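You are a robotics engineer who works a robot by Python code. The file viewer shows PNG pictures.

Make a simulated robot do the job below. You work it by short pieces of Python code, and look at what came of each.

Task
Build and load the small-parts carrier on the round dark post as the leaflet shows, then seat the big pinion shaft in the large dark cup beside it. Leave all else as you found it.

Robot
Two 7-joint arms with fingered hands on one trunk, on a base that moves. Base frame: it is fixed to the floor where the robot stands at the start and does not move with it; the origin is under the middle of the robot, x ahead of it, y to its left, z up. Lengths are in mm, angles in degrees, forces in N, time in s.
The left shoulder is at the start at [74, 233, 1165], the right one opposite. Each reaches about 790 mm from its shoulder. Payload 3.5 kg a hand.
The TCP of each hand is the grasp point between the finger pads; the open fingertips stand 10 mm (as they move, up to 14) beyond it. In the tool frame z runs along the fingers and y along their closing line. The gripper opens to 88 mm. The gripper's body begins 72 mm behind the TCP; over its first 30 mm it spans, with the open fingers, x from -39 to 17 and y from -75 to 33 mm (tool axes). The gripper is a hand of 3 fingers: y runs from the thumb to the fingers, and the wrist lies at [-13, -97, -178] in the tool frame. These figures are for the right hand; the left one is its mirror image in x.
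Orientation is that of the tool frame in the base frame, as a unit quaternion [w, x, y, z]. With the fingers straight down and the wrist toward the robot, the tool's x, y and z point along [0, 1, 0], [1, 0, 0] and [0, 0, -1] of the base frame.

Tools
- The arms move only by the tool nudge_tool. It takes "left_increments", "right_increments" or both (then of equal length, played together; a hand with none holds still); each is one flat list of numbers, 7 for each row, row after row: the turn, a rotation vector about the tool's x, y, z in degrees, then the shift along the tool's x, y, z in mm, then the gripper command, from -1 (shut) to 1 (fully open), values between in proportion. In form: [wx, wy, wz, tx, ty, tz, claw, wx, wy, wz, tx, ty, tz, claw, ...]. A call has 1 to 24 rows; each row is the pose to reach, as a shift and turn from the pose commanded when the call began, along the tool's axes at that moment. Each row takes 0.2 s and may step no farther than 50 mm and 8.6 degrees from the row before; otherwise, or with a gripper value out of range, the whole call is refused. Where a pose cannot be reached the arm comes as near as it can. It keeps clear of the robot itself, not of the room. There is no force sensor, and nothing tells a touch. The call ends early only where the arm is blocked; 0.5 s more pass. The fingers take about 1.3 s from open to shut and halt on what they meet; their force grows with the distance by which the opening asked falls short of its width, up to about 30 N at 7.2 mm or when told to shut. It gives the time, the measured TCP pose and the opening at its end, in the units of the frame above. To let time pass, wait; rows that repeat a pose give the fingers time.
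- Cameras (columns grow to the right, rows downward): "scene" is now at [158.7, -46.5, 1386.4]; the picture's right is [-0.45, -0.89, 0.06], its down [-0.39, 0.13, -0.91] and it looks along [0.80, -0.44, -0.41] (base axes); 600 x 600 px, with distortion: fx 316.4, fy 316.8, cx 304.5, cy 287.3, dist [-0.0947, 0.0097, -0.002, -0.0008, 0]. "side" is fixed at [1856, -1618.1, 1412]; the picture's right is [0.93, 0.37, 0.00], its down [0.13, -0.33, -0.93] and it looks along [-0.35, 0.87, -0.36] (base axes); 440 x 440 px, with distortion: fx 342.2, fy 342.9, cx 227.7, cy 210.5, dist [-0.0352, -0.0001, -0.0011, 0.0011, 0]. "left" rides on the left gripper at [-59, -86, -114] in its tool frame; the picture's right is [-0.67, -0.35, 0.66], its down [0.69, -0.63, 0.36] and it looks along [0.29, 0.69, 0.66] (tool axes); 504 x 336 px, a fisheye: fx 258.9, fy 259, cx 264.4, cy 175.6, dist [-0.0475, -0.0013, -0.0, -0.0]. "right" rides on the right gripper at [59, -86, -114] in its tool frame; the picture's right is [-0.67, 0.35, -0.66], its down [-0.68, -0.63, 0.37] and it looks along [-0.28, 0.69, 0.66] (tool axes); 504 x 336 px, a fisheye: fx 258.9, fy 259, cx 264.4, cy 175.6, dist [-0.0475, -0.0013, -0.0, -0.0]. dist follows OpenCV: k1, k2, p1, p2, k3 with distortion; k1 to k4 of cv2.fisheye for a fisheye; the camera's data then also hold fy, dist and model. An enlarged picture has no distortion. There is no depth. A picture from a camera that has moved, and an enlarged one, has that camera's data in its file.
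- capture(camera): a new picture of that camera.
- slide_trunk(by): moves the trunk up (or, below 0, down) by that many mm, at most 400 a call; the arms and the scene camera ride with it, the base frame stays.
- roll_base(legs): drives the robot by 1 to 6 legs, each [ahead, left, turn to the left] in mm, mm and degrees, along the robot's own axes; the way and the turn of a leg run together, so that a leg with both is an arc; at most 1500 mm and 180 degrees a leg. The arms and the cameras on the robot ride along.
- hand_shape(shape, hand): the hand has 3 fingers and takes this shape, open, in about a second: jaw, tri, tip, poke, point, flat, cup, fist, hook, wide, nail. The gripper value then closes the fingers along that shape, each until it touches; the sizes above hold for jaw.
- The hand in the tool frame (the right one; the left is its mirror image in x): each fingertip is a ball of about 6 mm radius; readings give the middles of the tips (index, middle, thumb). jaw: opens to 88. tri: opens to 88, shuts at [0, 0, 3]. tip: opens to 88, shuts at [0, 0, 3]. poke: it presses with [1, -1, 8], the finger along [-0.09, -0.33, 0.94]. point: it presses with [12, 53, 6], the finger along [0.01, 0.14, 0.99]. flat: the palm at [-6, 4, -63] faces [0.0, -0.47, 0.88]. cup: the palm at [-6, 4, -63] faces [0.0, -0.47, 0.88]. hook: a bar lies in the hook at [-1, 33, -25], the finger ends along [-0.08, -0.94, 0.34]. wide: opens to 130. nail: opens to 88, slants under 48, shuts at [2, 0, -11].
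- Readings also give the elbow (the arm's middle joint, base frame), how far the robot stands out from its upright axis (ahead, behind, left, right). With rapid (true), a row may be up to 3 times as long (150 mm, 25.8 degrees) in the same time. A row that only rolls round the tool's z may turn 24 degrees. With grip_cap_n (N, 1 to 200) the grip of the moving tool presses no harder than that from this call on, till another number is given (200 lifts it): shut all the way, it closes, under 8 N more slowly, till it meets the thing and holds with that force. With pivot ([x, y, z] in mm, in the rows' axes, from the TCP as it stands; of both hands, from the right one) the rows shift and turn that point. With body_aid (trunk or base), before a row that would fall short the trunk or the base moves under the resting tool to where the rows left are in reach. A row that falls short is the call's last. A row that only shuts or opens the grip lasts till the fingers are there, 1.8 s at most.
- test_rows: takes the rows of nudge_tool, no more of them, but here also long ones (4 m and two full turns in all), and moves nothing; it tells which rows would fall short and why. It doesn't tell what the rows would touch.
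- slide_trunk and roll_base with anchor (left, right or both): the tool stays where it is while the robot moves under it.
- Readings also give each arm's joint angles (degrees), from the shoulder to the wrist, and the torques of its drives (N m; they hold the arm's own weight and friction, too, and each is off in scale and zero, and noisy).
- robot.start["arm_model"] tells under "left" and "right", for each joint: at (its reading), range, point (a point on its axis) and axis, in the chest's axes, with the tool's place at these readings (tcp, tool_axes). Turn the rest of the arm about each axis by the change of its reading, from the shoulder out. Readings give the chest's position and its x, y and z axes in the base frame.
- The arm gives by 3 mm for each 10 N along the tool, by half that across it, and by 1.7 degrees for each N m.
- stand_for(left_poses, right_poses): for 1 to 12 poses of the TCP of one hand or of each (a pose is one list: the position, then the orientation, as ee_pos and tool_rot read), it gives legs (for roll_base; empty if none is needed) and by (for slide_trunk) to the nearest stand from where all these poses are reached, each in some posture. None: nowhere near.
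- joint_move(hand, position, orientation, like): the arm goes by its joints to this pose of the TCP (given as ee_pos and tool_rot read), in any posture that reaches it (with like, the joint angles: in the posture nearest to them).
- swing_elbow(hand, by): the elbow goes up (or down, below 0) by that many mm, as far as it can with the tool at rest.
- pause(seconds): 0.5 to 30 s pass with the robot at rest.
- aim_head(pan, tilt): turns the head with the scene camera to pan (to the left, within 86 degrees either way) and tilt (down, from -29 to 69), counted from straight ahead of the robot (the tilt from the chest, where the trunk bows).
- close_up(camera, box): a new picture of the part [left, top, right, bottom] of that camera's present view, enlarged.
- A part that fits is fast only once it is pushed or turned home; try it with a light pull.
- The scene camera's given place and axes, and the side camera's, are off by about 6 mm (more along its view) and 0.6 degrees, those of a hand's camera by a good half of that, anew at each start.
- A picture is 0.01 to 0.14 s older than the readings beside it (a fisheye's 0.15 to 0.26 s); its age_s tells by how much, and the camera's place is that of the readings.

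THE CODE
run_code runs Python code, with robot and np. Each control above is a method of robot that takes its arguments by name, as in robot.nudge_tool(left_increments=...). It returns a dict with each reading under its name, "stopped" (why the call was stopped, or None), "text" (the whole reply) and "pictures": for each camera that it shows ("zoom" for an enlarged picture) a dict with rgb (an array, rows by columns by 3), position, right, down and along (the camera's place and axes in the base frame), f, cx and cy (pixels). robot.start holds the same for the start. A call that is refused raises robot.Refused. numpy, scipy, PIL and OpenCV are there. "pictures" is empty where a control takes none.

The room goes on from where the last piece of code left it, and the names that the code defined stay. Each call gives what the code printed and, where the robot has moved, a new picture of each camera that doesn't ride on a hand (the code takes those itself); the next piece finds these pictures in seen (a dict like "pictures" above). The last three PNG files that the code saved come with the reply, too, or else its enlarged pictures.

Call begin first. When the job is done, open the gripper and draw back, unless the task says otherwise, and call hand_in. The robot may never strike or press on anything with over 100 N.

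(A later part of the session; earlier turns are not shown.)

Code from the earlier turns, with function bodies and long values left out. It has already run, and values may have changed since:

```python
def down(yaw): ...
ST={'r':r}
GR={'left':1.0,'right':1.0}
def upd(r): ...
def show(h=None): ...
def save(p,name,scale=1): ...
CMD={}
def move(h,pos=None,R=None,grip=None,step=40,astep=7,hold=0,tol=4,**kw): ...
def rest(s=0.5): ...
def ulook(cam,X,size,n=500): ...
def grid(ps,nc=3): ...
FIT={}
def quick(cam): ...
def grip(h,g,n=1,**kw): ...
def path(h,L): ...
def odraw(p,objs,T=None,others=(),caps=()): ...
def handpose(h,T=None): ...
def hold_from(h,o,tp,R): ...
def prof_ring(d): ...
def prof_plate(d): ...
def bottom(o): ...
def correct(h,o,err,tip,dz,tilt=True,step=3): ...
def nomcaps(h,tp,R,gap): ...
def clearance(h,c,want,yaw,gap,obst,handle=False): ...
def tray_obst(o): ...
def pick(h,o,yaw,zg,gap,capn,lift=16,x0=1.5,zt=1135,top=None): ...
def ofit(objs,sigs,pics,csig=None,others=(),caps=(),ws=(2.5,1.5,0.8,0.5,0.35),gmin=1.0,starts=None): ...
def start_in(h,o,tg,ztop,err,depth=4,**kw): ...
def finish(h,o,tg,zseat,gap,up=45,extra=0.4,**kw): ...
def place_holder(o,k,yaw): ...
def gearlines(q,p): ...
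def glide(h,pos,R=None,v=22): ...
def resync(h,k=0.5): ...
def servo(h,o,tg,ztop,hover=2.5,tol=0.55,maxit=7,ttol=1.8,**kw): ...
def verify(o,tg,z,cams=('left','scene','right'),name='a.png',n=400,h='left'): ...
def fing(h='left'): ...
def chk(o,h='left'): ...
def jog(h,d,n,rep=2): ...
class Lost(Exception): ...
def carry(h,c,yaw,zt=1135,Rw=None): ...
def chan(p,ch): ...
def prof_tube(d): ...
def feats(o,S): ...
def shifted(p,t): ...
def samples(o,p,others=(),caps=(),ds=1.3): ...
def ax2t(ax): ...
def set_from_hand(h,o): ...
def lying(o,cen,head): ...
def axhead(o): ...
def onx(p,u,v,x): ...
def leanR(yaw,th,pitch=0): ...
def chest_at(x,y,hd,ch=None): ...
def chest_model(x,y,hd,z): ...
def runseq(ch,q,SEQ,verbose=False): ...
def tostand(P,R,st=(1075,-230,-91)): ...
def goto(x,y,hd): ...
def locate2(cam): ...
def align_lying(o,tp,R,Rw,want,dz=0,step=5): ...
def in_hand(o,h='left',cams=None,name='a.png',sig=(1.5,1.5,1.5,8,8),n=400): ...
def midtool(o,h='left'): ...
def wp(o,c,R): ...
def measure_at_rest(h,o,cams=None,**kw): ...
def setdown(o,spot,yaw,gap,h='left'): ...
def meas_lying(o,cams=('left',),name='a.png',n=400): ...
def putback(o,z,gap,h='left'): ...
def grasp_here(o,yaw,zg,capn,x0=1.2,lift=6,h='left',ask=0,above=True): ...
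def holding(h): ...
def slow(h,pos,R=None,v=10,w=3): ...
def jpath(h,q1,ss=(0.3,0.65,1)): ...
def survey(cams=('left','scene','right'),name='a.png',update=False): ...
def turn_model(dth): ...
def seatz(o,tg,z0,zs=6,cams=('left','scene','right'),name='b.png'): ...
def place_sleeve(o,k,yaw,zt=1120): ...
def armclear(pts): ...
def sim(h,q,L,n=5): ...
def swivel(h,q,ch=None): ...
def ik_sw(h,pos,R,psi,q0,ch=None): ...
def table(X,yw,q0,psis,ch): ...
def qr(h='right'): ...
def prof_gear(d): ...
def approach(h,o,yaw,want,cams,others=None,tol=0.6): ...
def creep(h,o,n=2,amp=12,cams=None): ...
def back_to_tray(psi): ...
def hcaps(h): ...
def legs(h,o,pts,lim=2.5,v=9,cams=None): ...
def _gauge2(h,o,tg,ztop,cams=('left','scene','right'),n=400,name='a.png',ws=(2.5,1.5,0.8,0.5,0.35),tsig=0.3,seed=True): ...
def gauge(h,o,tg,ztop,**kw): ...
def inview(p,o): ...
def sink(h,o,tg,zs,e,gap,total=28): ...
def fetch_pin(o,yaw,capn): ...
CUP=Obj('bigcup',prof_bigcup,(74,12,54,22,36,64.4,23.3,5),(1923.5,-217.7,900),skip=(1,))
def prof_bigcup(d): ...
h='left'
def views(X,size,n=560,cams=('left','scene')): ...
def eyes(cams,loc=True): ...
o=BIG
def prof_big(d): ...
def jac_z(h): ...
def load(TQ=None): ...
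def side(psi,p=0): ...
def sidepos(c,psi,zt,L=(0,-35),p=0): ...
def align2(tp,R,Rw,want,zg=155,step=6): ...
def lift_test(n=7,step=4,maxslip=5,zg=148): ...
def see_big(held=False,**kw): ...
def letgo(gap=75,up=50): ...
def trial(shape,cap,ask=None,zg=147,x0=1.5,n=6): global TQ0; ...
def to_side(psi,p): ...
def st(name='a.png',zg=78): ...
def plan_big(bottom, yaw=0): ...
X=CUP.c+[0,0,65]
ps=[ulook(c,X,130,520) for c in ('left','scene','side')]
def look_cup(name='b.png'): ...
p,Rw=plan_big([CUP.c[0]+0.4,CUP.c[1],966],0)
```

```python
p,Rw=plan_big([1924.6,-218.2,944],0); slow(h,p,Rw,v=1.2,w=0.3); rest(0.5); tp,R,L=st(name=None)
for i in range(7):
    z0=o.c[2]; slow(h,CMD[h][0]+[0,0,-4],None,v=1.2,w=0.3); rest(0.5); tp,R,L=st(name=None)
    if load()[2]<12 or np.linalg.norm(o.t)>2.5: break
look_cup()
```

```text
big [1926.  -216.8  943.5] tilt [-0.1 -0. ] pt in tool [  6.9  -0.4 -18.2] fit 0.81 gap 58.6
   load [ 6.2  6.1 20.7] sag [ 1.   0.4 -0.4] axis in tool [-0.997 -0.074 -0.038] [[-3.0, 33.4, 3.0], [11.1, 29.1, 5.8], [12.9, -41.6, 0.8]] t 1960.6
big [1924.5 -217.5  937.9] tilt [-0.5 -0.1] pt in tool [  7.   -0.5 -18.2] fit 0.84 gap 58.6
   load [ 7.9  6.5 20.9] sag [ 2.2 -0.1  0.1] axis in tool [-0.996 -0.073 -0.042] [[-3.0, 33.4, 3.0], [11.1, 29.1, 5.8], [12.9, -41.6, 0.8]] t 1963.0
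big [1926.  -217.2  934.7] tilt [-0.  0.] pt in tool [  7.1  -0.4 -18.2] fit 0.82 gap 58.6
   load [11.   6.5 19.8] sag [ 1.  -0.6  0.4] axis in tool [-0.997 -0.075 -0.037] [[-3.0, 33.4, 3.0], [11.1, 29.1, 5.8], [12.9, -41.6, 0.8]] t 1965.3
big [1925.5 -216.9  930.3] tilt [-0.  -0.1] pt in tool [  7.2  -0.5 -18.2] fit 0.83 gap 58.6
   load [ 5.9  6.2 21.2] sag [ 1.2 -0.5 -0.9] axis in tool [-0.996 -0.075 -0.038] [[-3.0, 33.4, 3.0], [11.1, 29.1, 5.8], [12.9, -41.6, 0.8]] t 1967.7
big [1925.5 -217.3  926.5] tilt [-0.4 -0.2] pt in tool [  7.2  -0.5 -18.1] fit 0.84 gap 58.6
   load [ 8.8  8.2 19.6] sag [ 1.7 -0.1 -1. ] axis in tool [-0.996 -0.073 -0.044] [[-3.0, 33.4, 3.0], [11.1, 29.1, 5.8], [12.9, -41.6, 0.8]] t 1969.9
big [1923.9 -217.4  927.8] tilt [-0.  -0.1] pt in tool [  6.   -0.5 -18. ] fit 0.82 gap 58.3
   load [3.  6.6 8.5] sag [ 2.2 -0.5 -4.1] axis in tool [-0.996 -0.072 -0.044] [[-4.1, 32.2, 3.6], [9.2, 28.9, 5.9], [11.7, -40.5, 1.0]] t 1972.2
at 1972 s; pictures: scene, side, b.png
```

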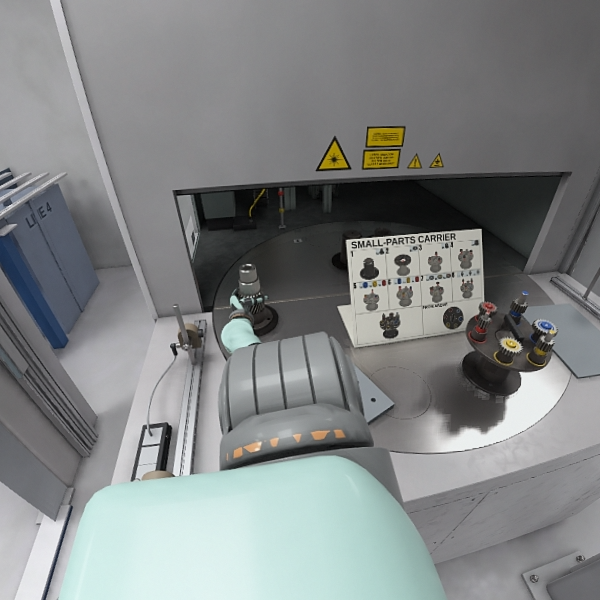

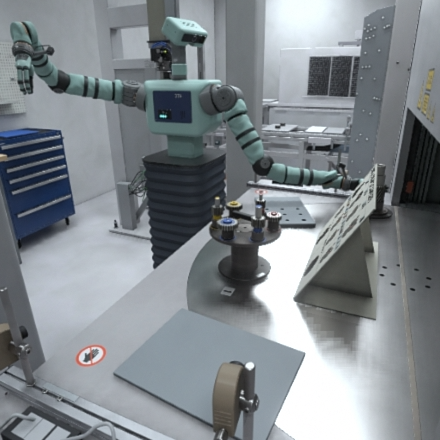

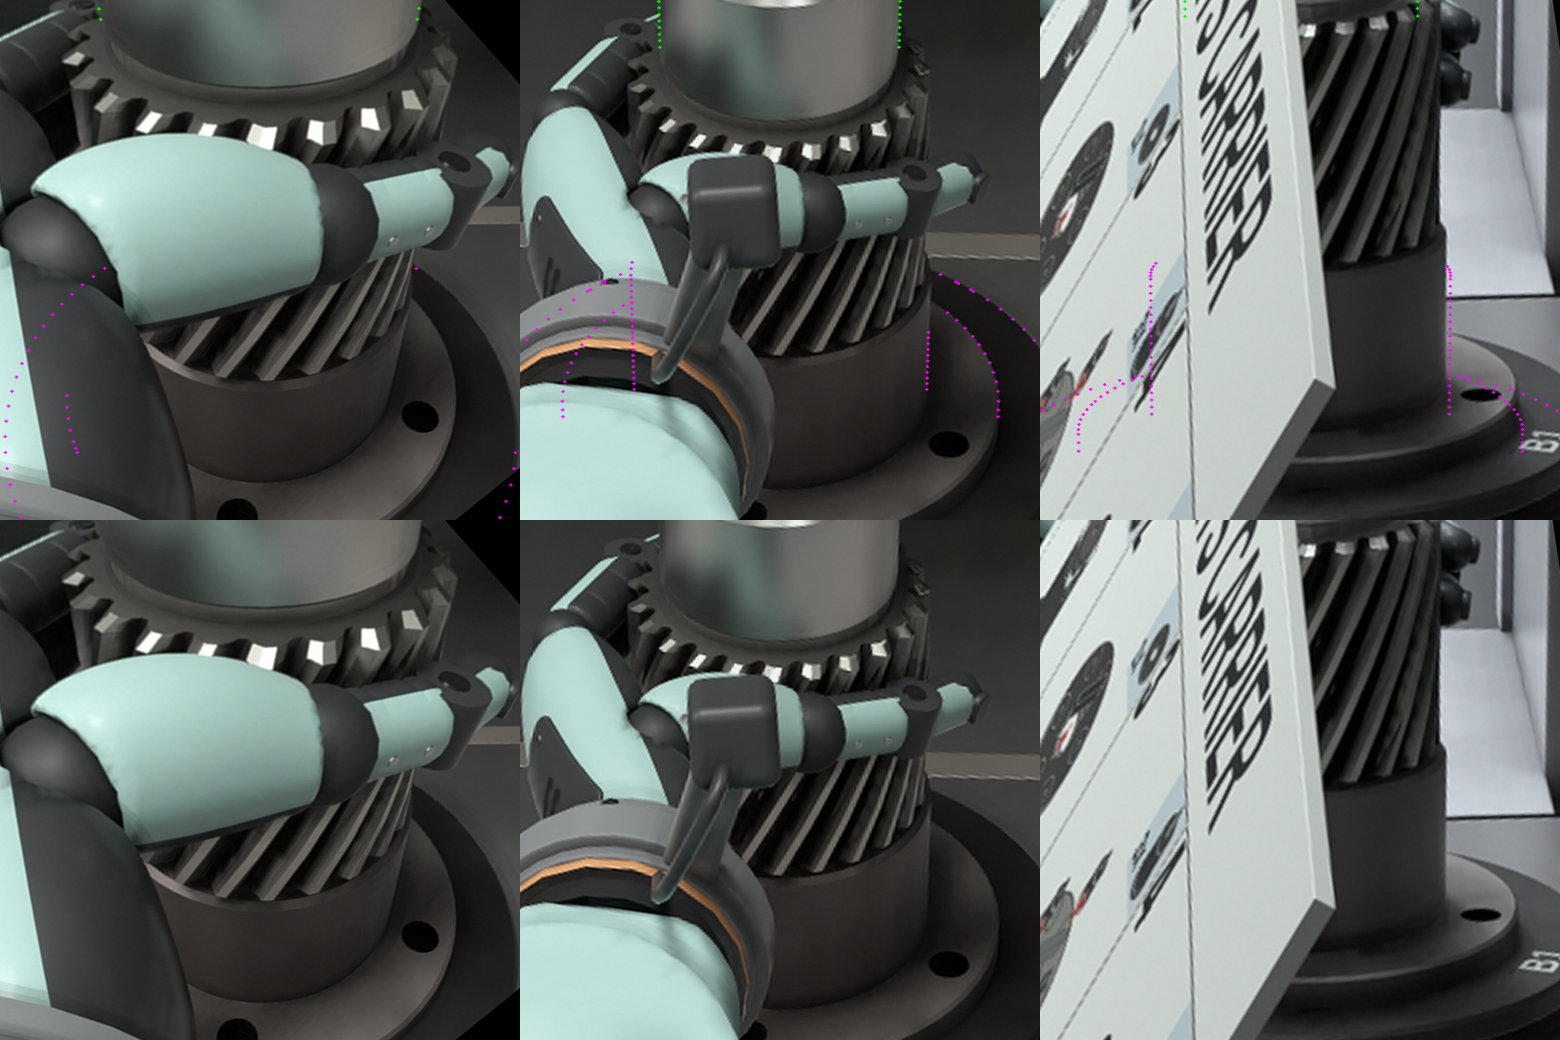

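```python
slow(h,CMD[h][0]+[0,0,-4],None,v=1.2,w=0.3); rest(0.5); tp,R,L=st(name=None)
grip(h,0.2,3); rest(); grip(h,1.0,3); rest(); fing(); tp,R,L=st(name='a.png'); show('left')
Rn=CMD[h][1]; back=-Rn[:,2]*[1,1,0]; back/=np.linalg.norm(back); print(back)
path(h,[(CMD[h][0]+back*15+[0,0,60],Rn),(CMD[h][0]+back*25+[0,0,160],Rn),(CMD[h][0]+back*25+[-120,-30,190],Rn)])
```

```text
big [1924.1 -217.   926.6] tilt [-0.  -0.1] pt in tool [  5.3  -0.5 -17.9] fit 0.84 gap 58.6
   load [-0.6  7.8  3. ] sag [ 1.9 -0.8 -7.3] axis in tool [-0.996 -0.072 -0.046] [[-4.1, 32.2, 3.6], [9.2, 28.9, 5.9], [9.3, -41.5, 0.1]] t 1974.6
   gap 129.1 [[-5.2, 71.0, -12.6], [9.0, 71.4, -10.8], [0.9, -70.9, -12.9]]
big [1926.7 -217.5  923.4] tilt [-0.1 -0.6] pt in tool [  2.8  -0.7 -17.7] fit 0.65 gap 129.1
   load [-0.9  5.1 -0.8] sag [ 0.8 -0.5  0.5] axis in tool [-0.996 -0.079 -0.04 ] [[-5.2, 71.0, -12.6], [9.0, 71.4, -10.8], [0.9, -70.9, -12.9]] t 1980.3
left [1939.1 -228.9 1002.2] yaw 46.7 z [0.726, -0.687, -0.036] gap 129.1 elbow [1482.4, -276.8, 1082.9] q [8.1, 29.5, 123.8, 57.4, 86.5, -35.1, -2.6]
base [1074.3, -229.0, -91.8] out [600.0, 262.0, 911.0, 496.0] chest [1076.7, -201.8, 1332.0] t 1980.3
[-0.724  0.69   0.   ]
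[1929. -219. 1063.] {'clear': 858, 'endclear': 858, 'err': np.float64(0.0), 'q': array([ 11.,  27., 122.,  74.,  67., -40.,  23.]), 'elbow': array([1473., -289., 1077.])}
[1922. -212. 1163.] {'clear': 844, 'endclear': 844, 'err': np.float64(0.0), 'q': array([ 16.,  32., 123.,  91.,  50., -56.,  46.]), 'elbow': array([1493., -315., 1096.])}
[1802. -242. 1193.] {'clear': 766, 'endclear': 766, 'err': np.float64(0.0), 'q': array([ 26.,  17., 124., 124.,  52., -72.,  59.]), 'elbow': array([1417., -371., 1074.])}
at 1980 s; pictures: scene, side, a.png
```

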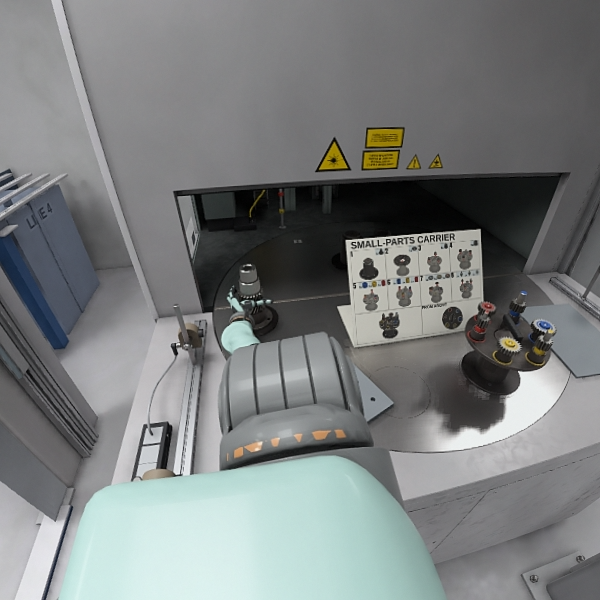

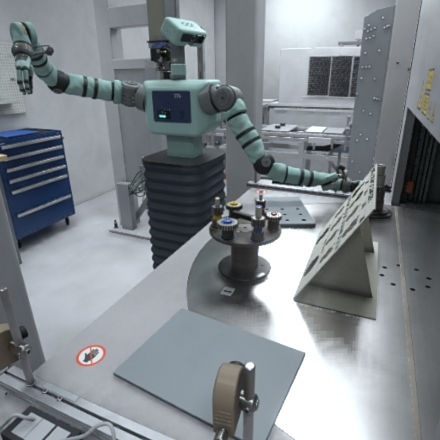

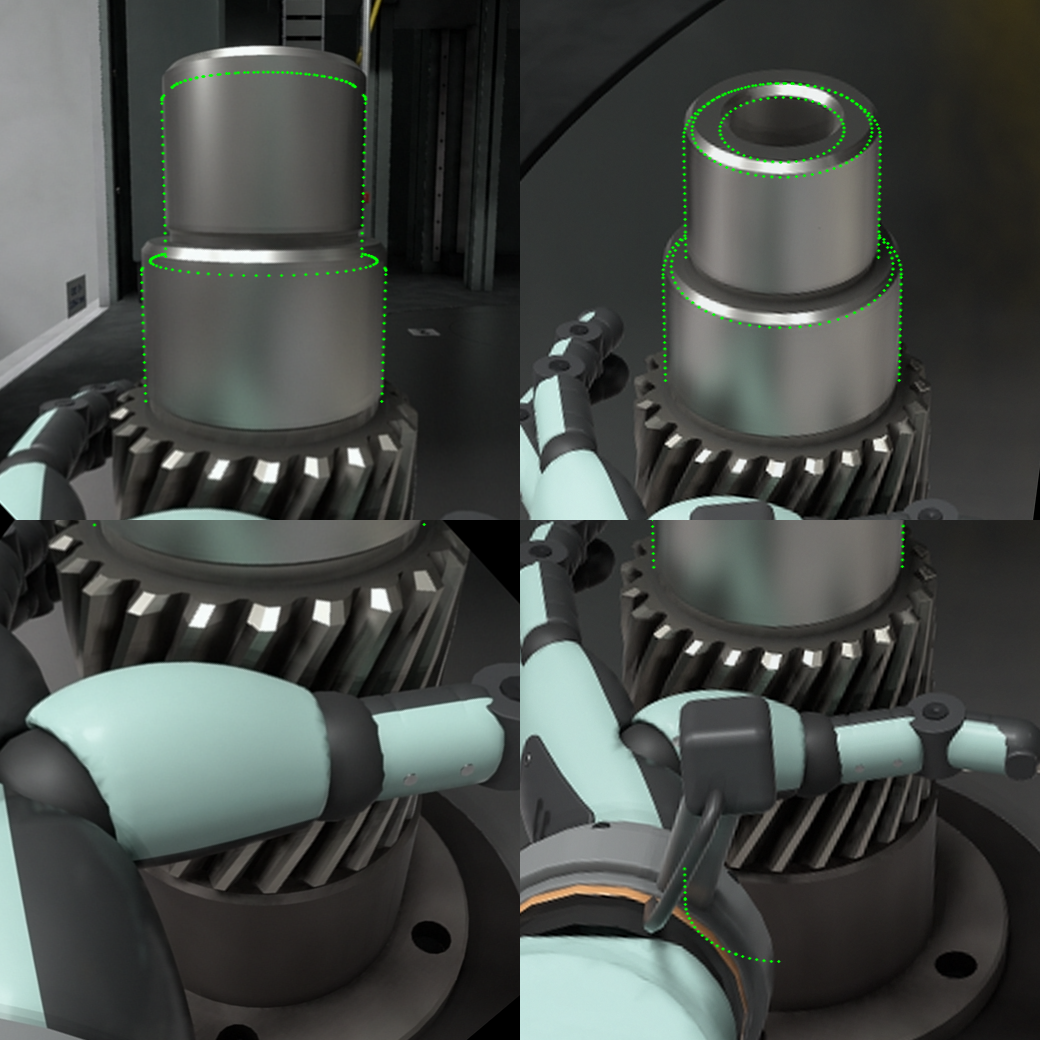

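```python
P0=CMD[h][0].copy()
move(h,P0+back*12+[0,0,5],Rn,step=4,tol=6); move(h,P0+back*14+[0,0,70],Rn,step=10,tol=6); move(h,P0+back*14+[0,0,165],Rn,step=15,tol=6); rest()
o.c=np.array([1924.,-217.4,927.]); o.t=np.zeros(2)
eyes(['left','scene']); ps=[ulook(c,o.c+[0,0,138],125,520) for c in ('left','scene')]+[ulook(c,o.c+[0,0,40],125,520) for c in ('left','scene')]
T=ofit([o],[[1.5,1.5,2,1,1]],ps,{'left':0.4,'scene':0.8,'side':2},caps=hcaps(h),ws=(3,2,1.2,0.7,0.4)); print(o.c,o.t,FIT['frac'])
save(grid([odraw(p_,[o],T,(),hcaps(h)) for p_ in ps],2),'a.png'); show('left')
path(h,[([1830,-300,1190],Rn),([1830,-330,1190],side(-48,60)),([1750,-380,1250],down(-20))])
```

```text
[1924.988 -216.969  925.156] [ 0.03  -0.147] 0.8467741935483871
left [1928.6 -219.7 1168.6] yaw 46.7 z [0.726, -0.687, -0.036] gap 129.1 elbow [1494.1, -315.3, 1096.6] q [14.7, 32.6, 120.9, 90.2, 48.2, -54.6, 48.8]
base [1074.3, -229.0, -91.8] out [600.0, 262.0, 901.0, 495.0] chest [1077.1, -201.7, 1331.4] t 1985.7
[1830 -300 1190] {'clear': 734, 'endclear': 734, 'err': np.float64(0.0), 'q': array([ 32.,  17., 117., 119.,  41., -62.,  55.]), 'elbow': array([1414., -403., 1089.])}
[1830 -330 1190] {'clear': 732, 'endclear': 742, 'err': np.float64(0.0), 'q': array([  37.,   35.,   94.,  111.,   -2., -108.,   60.]), 'elbow': array([1493., -426., 1158.])}
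[1750 -380 1250] {'clear': 706, 'endclear': 706, 'err': np.float64(0.0), 'q': array([  52.,   42.,   85.,  114.,   21., -151.,   17.]), 'elbow': array([1504., -469., 1230.])}
at 1986 s; pictures: scene, side, a.png
```

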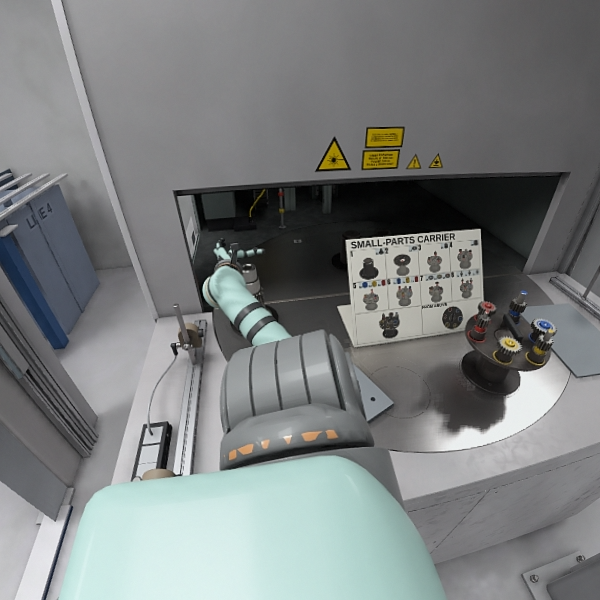

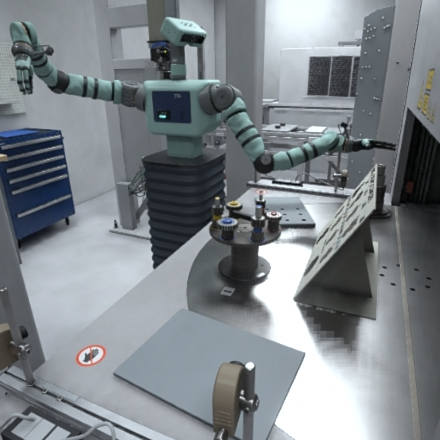

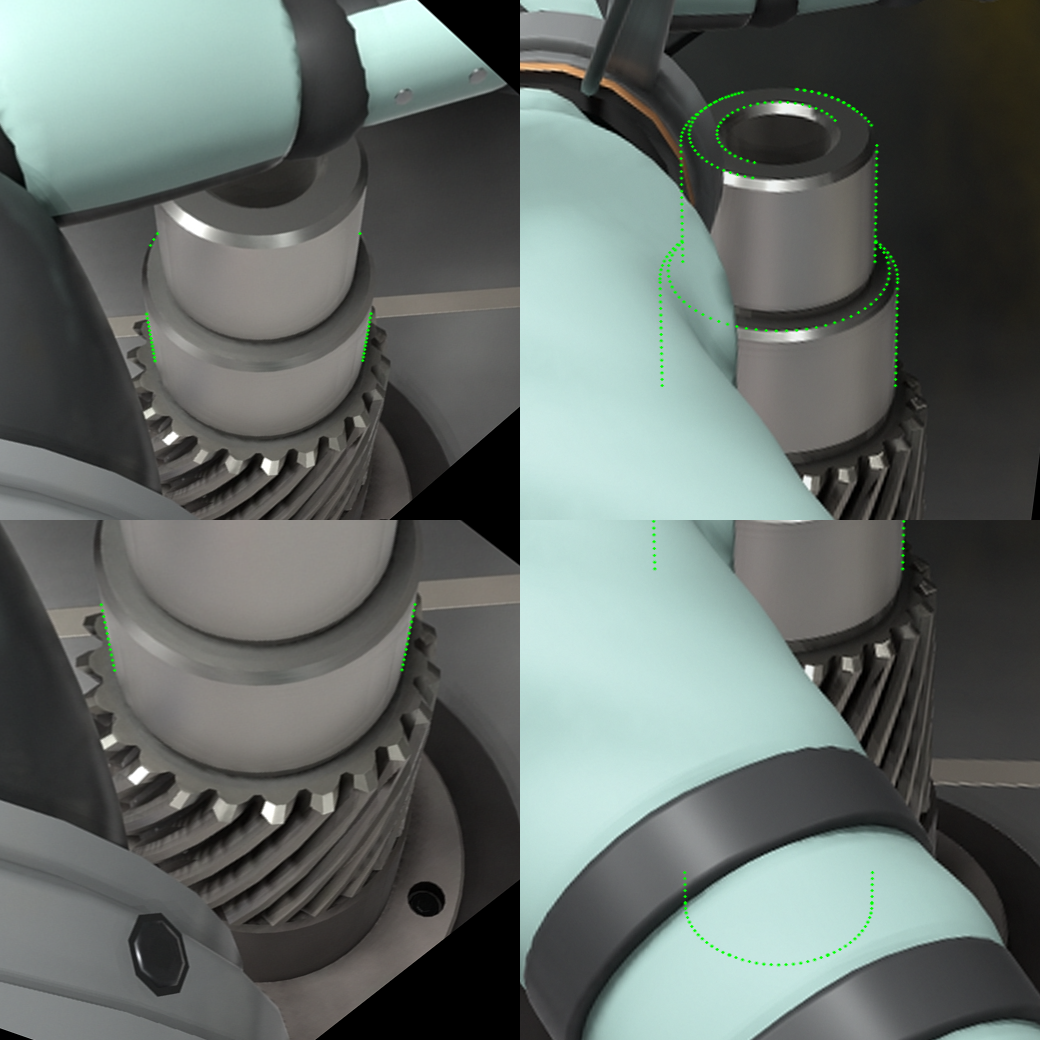

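```python
move(h,[1860,-290,1200],Rn,step=20,tol=10)
upd(robot.swing_elbow(hand='left',by=90)); show('left')
upd(robot.hand_shape(shape='jaw',hand='left')); GR[h]=1.0
move(h,[1830,-320,1210],side(-48,50),step=20,astep=5,tol=12); rest(); show('left')
path(h,[([1720,-330,1300],side(-40,50)),([1620,-330,1340],side(-40,50))])
```

```text
left [1857.3 -288.4 1199.4] yaw 46.7 z [0.726, -0.687, -0.03] gap 129.2 elbow [1479.1, -457.2, 1176.7] q [47.8, 35.9, 129.8, 112.6, 43.4, -74.5, 33.5]
base [1074.3, -229.0, -91.8] out [600.0, 262.0, 831.0, 496.0] chest [1076.7, -203.3, 1329.8] t 1988.5
left [1827.8 -319.7 1210.3] yaw 42.0 z [0.431, -0.482, -0.763] gap 79.7 elbow [1488.8, -476.1, 1211.2] q [52.7, 39.3, 103.9, 115.8, -6.0, -96.0, 39.8]
base [1074.3, -229.0, -91.8] out [600.0, 262.0, 805.0, 496.0] chest [1076.7, -203.7, 1329.8] t 1992.5
[1720 -330 1300] {'clear': 630, 'endclear': 630, 'err': np.float64(0.0), 'q': array([  65.,   33.,   83.,  137.,  -24., -109.,   46.]), 'elbow': array([1443., -526., 1261.])}
[1620 -330 1340] {'clear': 618, 'endclear': 672, 'err': np.float64(24.7), 'q': array([  57.,   41.,   59.,  144.,   -2., -164.,   82.]), 'elbow': array([1484., -498., 1251.])}
at 1993 s; pictures: scene, side
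```

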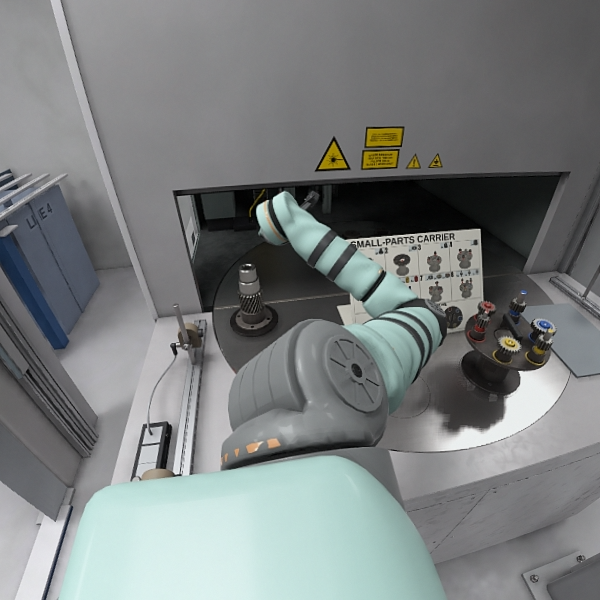

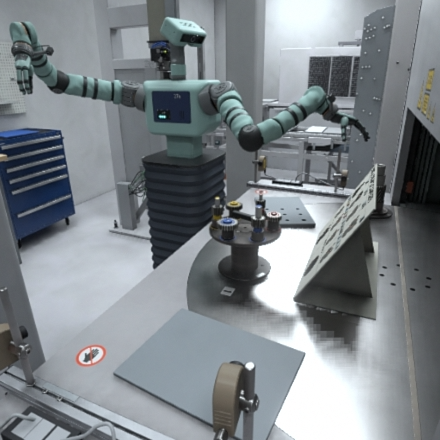

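```python
move(h,[1760,-330,1340],side(-40,35),step=25,astep=5,tol=12); rest(); show('left')
upd(robot.hand_shape(shape='jaw',hand='right')); GR['right']=1.0; rest(2)
eyes(['scene','side'])
ps=[ulook('scene',o.c+[0,0,75],250,620),ulook('side',o.c+[0,0,75],250,620),ulook('scene',np.array([1584,-808,1050.]),290,620),ulook('side',np.array([1584,-808,1050.]),290,620)]
save(grid(ps,2),'a.png')
r=robot.close_up(camera='scene',box=[335,215,495,375]); save(r['pictures']['zoom'],'b.png')
save(grid([robot.start['pictures']['side']['rgb'],robot.capture(camera='side')['pictures']['side']['rgb']],2),'c.png',scale=1.7)
print(ST['r']['right_finger_gap'],ST['r']['left_finger_gap'])
```

```text
left [1759.8 -329.1 1338.9] yaw 50.1 z [0.631, -0.524, -0.573] gap 79.7 elbow [1461.7, -518.8, 1284.4] q [67.8, 38.4, 86.3, 133.1, -13.3, -102.3, 46.7]
base [1074.3, -229.0, -91.8] out [600.0, 262.0, 733.0, 497.0] chest [1075.3, -203.7, 1331.1] t 1997.2
85.6 79.7
at 2006 s; pictures: scene, side, a.png, b.png, c.png
```

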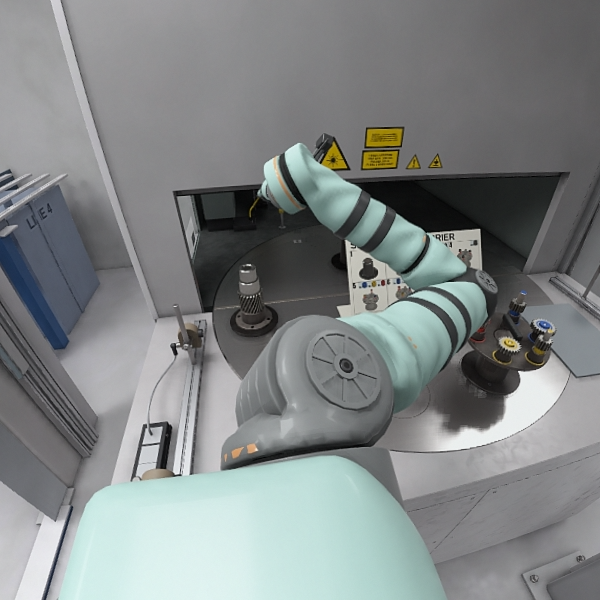

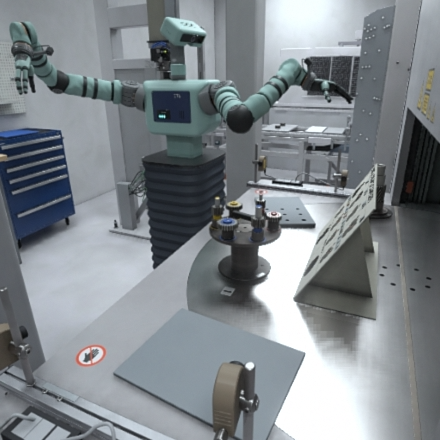

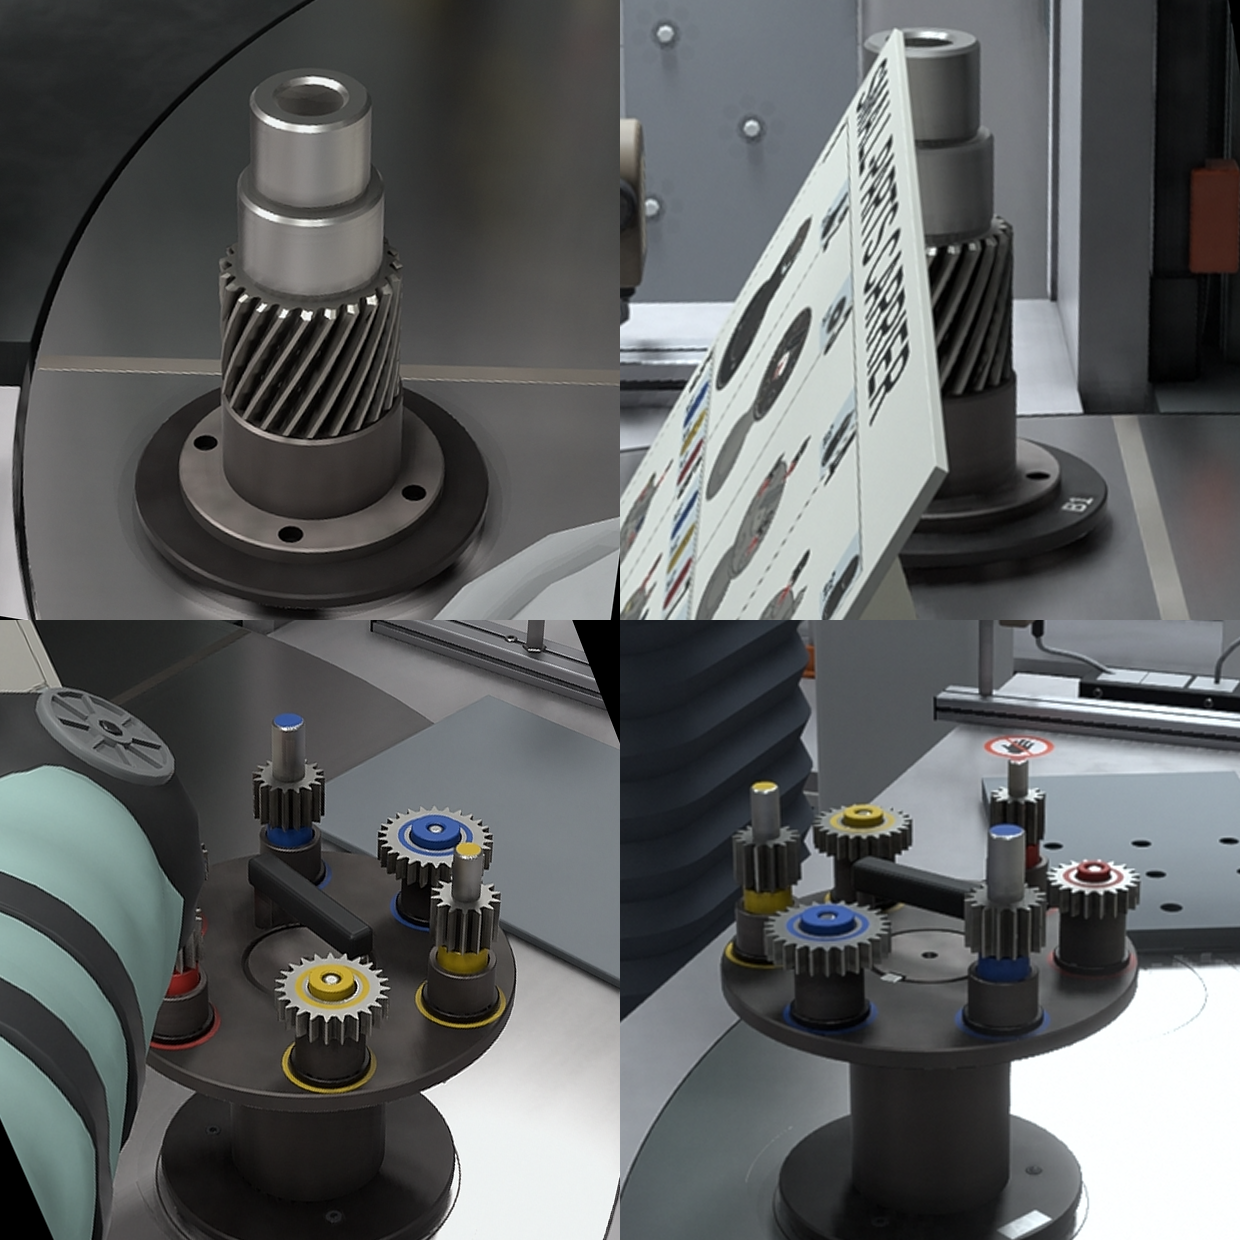

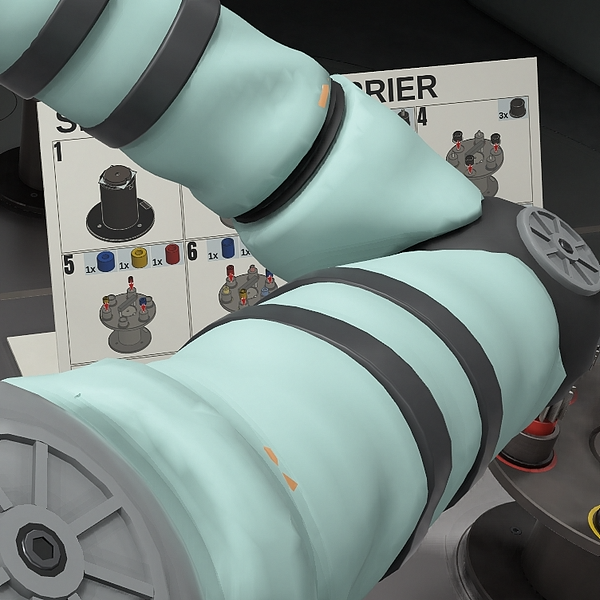

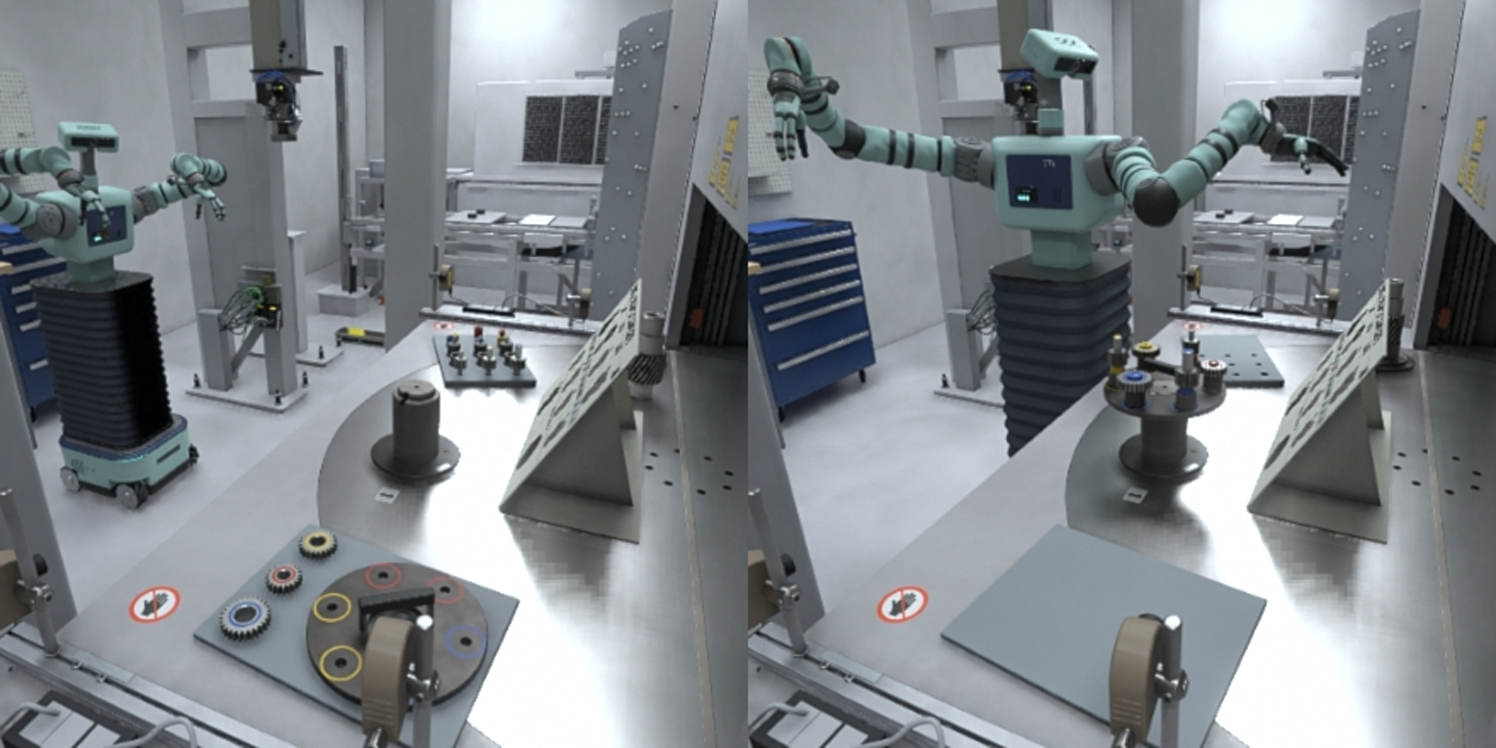

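```python
import os,glob
print([(f,os.path.getsize(f)) for f in glob.glob('*.png')])
c=[]
for k,v in list(globals().items()):
    if isinstance(v,dict) and 'rgb' in v: c.append((k,v['rgb'].shape))
    elif isinstance(v,np.ndarray) and v.ndim>=2 and v.shape[0]>200 and v.shape[1]>200: c.append((k,v.shape))
print(c)
```

```text
[('a.png', 1658736), ('c.png', 1158498), ('b.png', 468719)]
[('z5', (600, 600, 3)), ('z6', (440, 440, 3)), ('z4', (440, 440, 3)), ('z3', (600, 600, 3)), ('z7', (440, 440, 3)), ('S', (600, 600, 3)), ('zp', (600, 600, 3)), ('zt', (600, 600, 3)), ('S1', (600, 600, 3)), ('SD', (440, 440, 3)), ('S2', (600, 600, 3)), ('S3', (600, 600, 3)), ('zz', (600, 600, 3)), ('zz2', (600, 600, 3)), ('zz3', (600, 600, 3)), ('R_', (336, 504, 3)), ('zq', (600, 600, 3)), ('zcup', (600, 600, 3)), ('ztr', (600, 600, 3)), ('ss', (600, 840)), ('tt', (600, 840)), ('acc', (600, 840)), ('wt', (600, 840)), ('w', (600, 840)), ('m', (420, 420)), ('TEX', (600, 840)), ('im', (600, 600, 3)), ('pl', (336, 504, 3)), ('TA', (700, 700, 3)), ('TS', (700, 700, 3)), ('PS', (600, 600, 3)), ('QS', (600, 600, 3)), ('QR', (600, 600, 3)), ('PR', (600, 600, 3)), ('HS', (600, 600, 3)), ('HR', (600, 600, 3)), ('A', (700, 700, 3)), ('B', (440, 440, 3)), ('Z', (600, 600, 3)), ('Z2', (600, 600, 3)), ('Sx', (600, 600, 3)), ('lab', (420, 420)), ('PB2', (640, 640, 3)), ('PB3', (640, 640, 3))]
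at 2006 s; pictures: none, as the robot has not moved
```

```python
path(h,[([1800,-150,1400],side(-15,35)),([1780,-30,1420],side(0,35))])
```

```text
[1800 -150 1400] {'clear': 660, 'endclear': 769, 'err': np.float64(0.0), 'q': array([ 61.,  64.,  88., 117., -26., -96.,  53.]), 'elbow': array([1564., -430., 1326.])}
[1780  -30 1420] {'clear': 781, 'endclear': 832, 'err': np.float64(0.0), 'q': array([ 54.,  79.,  95., 110., -34., -89.,  54.]), 'elbow': array([1597., -364., 1352.])}
at 2006 s; pictures: none, as the robot has not moved
```

```python
move(h,[1790,-150,1400],side(-15,35),step=25,astep=5,tol=12); move(h,[1770,-50,1420],side(0,35),step=25,astep=5,tol=12); rest(); show('left')
r=robot.close_up(camera='scene',box=[340,215,490,365]); save(r['pictures']['zoom'],'a.png',scale=1.8)
r=robot.close_up(camera='scene',box=[450,280,570,400]); save(r['pictures']['zoom'],'b.png',scale=1.5)
r=robot.close_up(camera='scene',box=[425,275,485,335]); save(r['pictures']['zoom'],'c.png',scale=1.3)
```

```text
left [1769.1  -50.2 1419.1] yaw 89.8 z [0.817, -0.002, -0.577] gap 79.7 elbow [1595.2, -377.5, 1344.7] q [54.1, 74.9, 92.9, 114.7, -33.8, -91.8, 54.8]
base [1074.3, -229.0, -91.8] out [611.0, 262.0, 703.0, 497.0] chest [1074.9, -201.3, 1336.1] t 2012.5
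at 2014 s; pictures: scene, side, a.png, b.png, c.png
```

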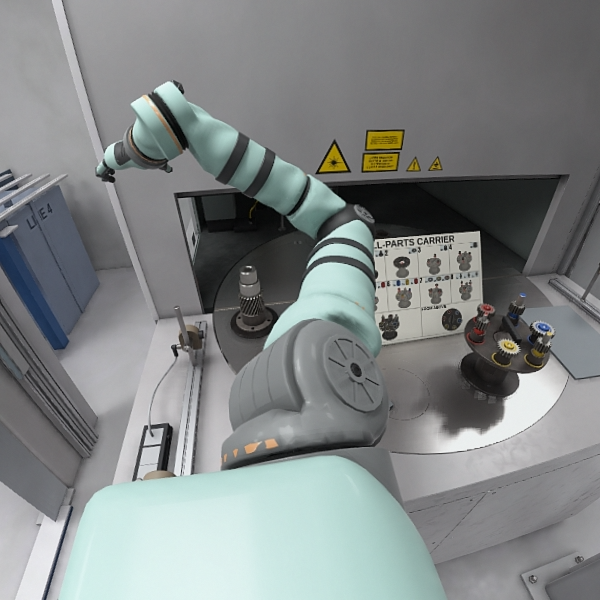

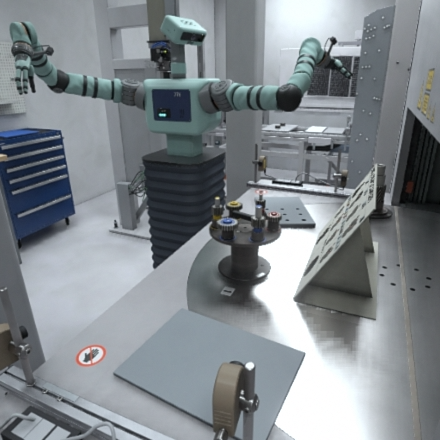

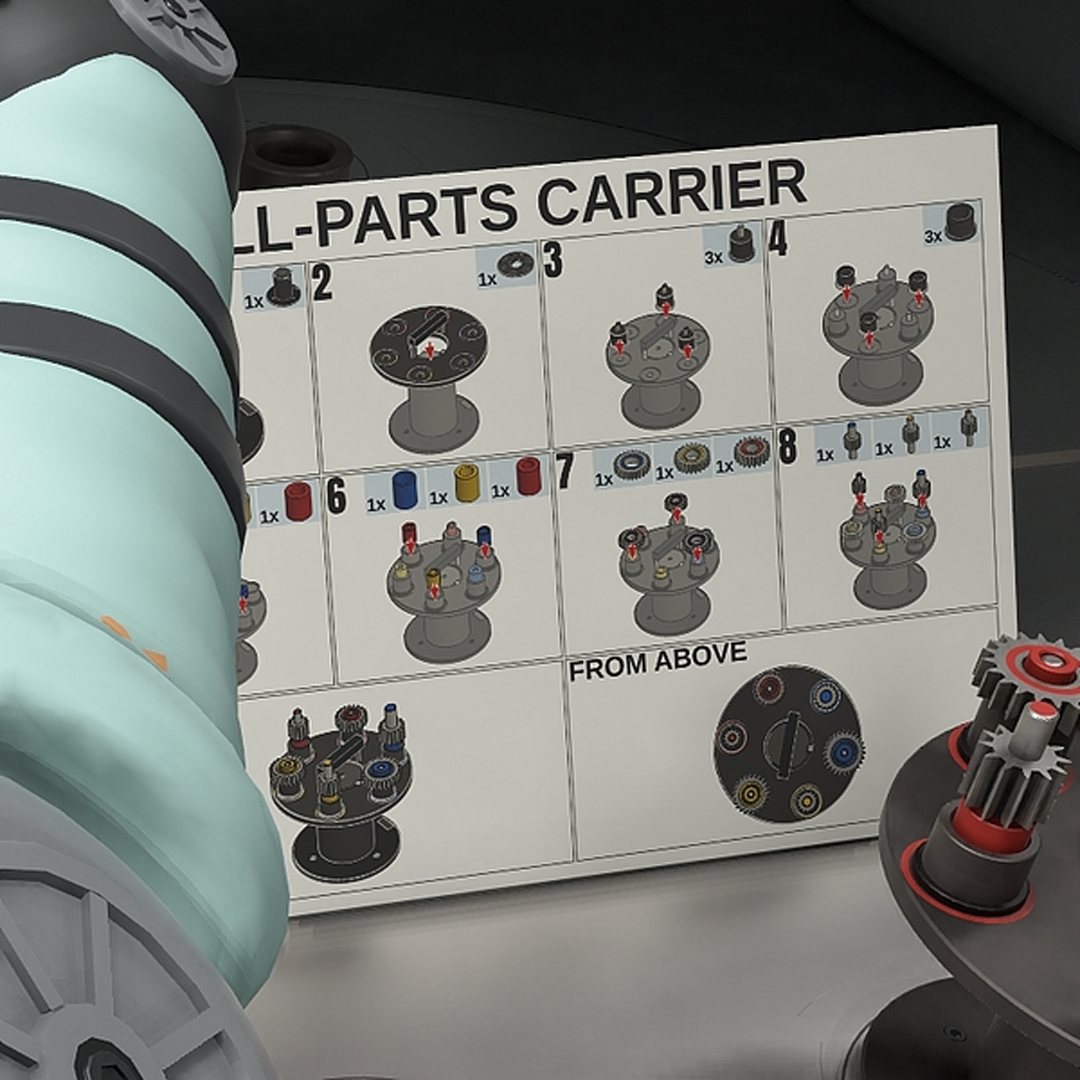

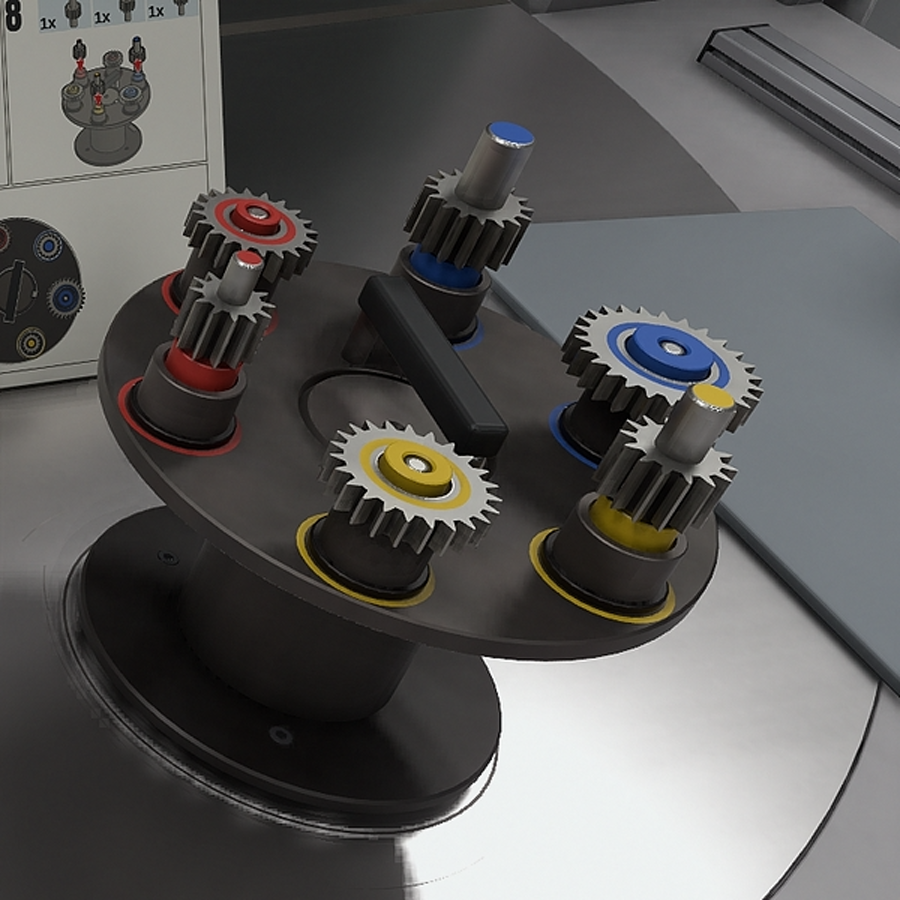

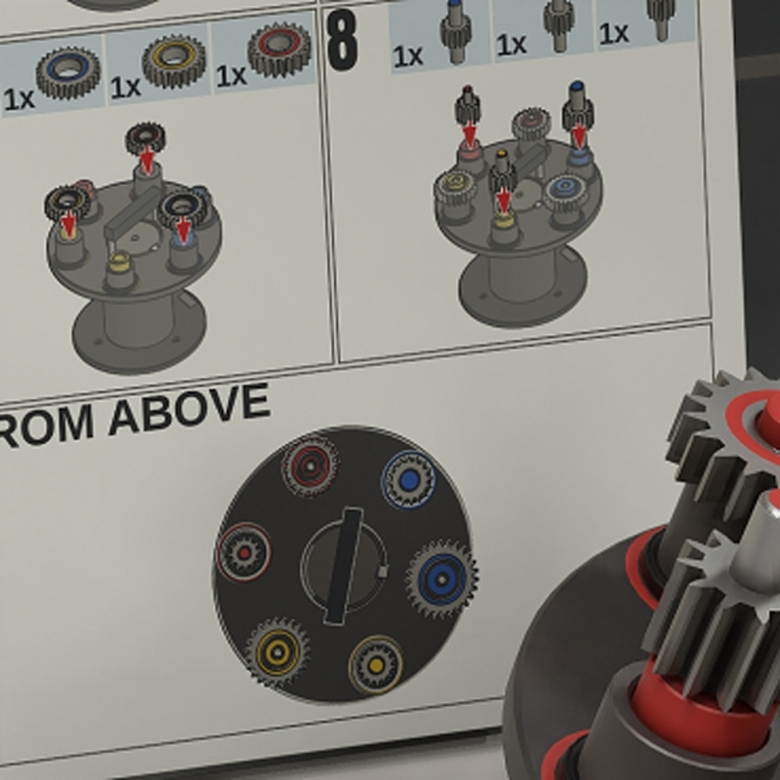

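Request:
hand_in()

```text
Handed in.
```

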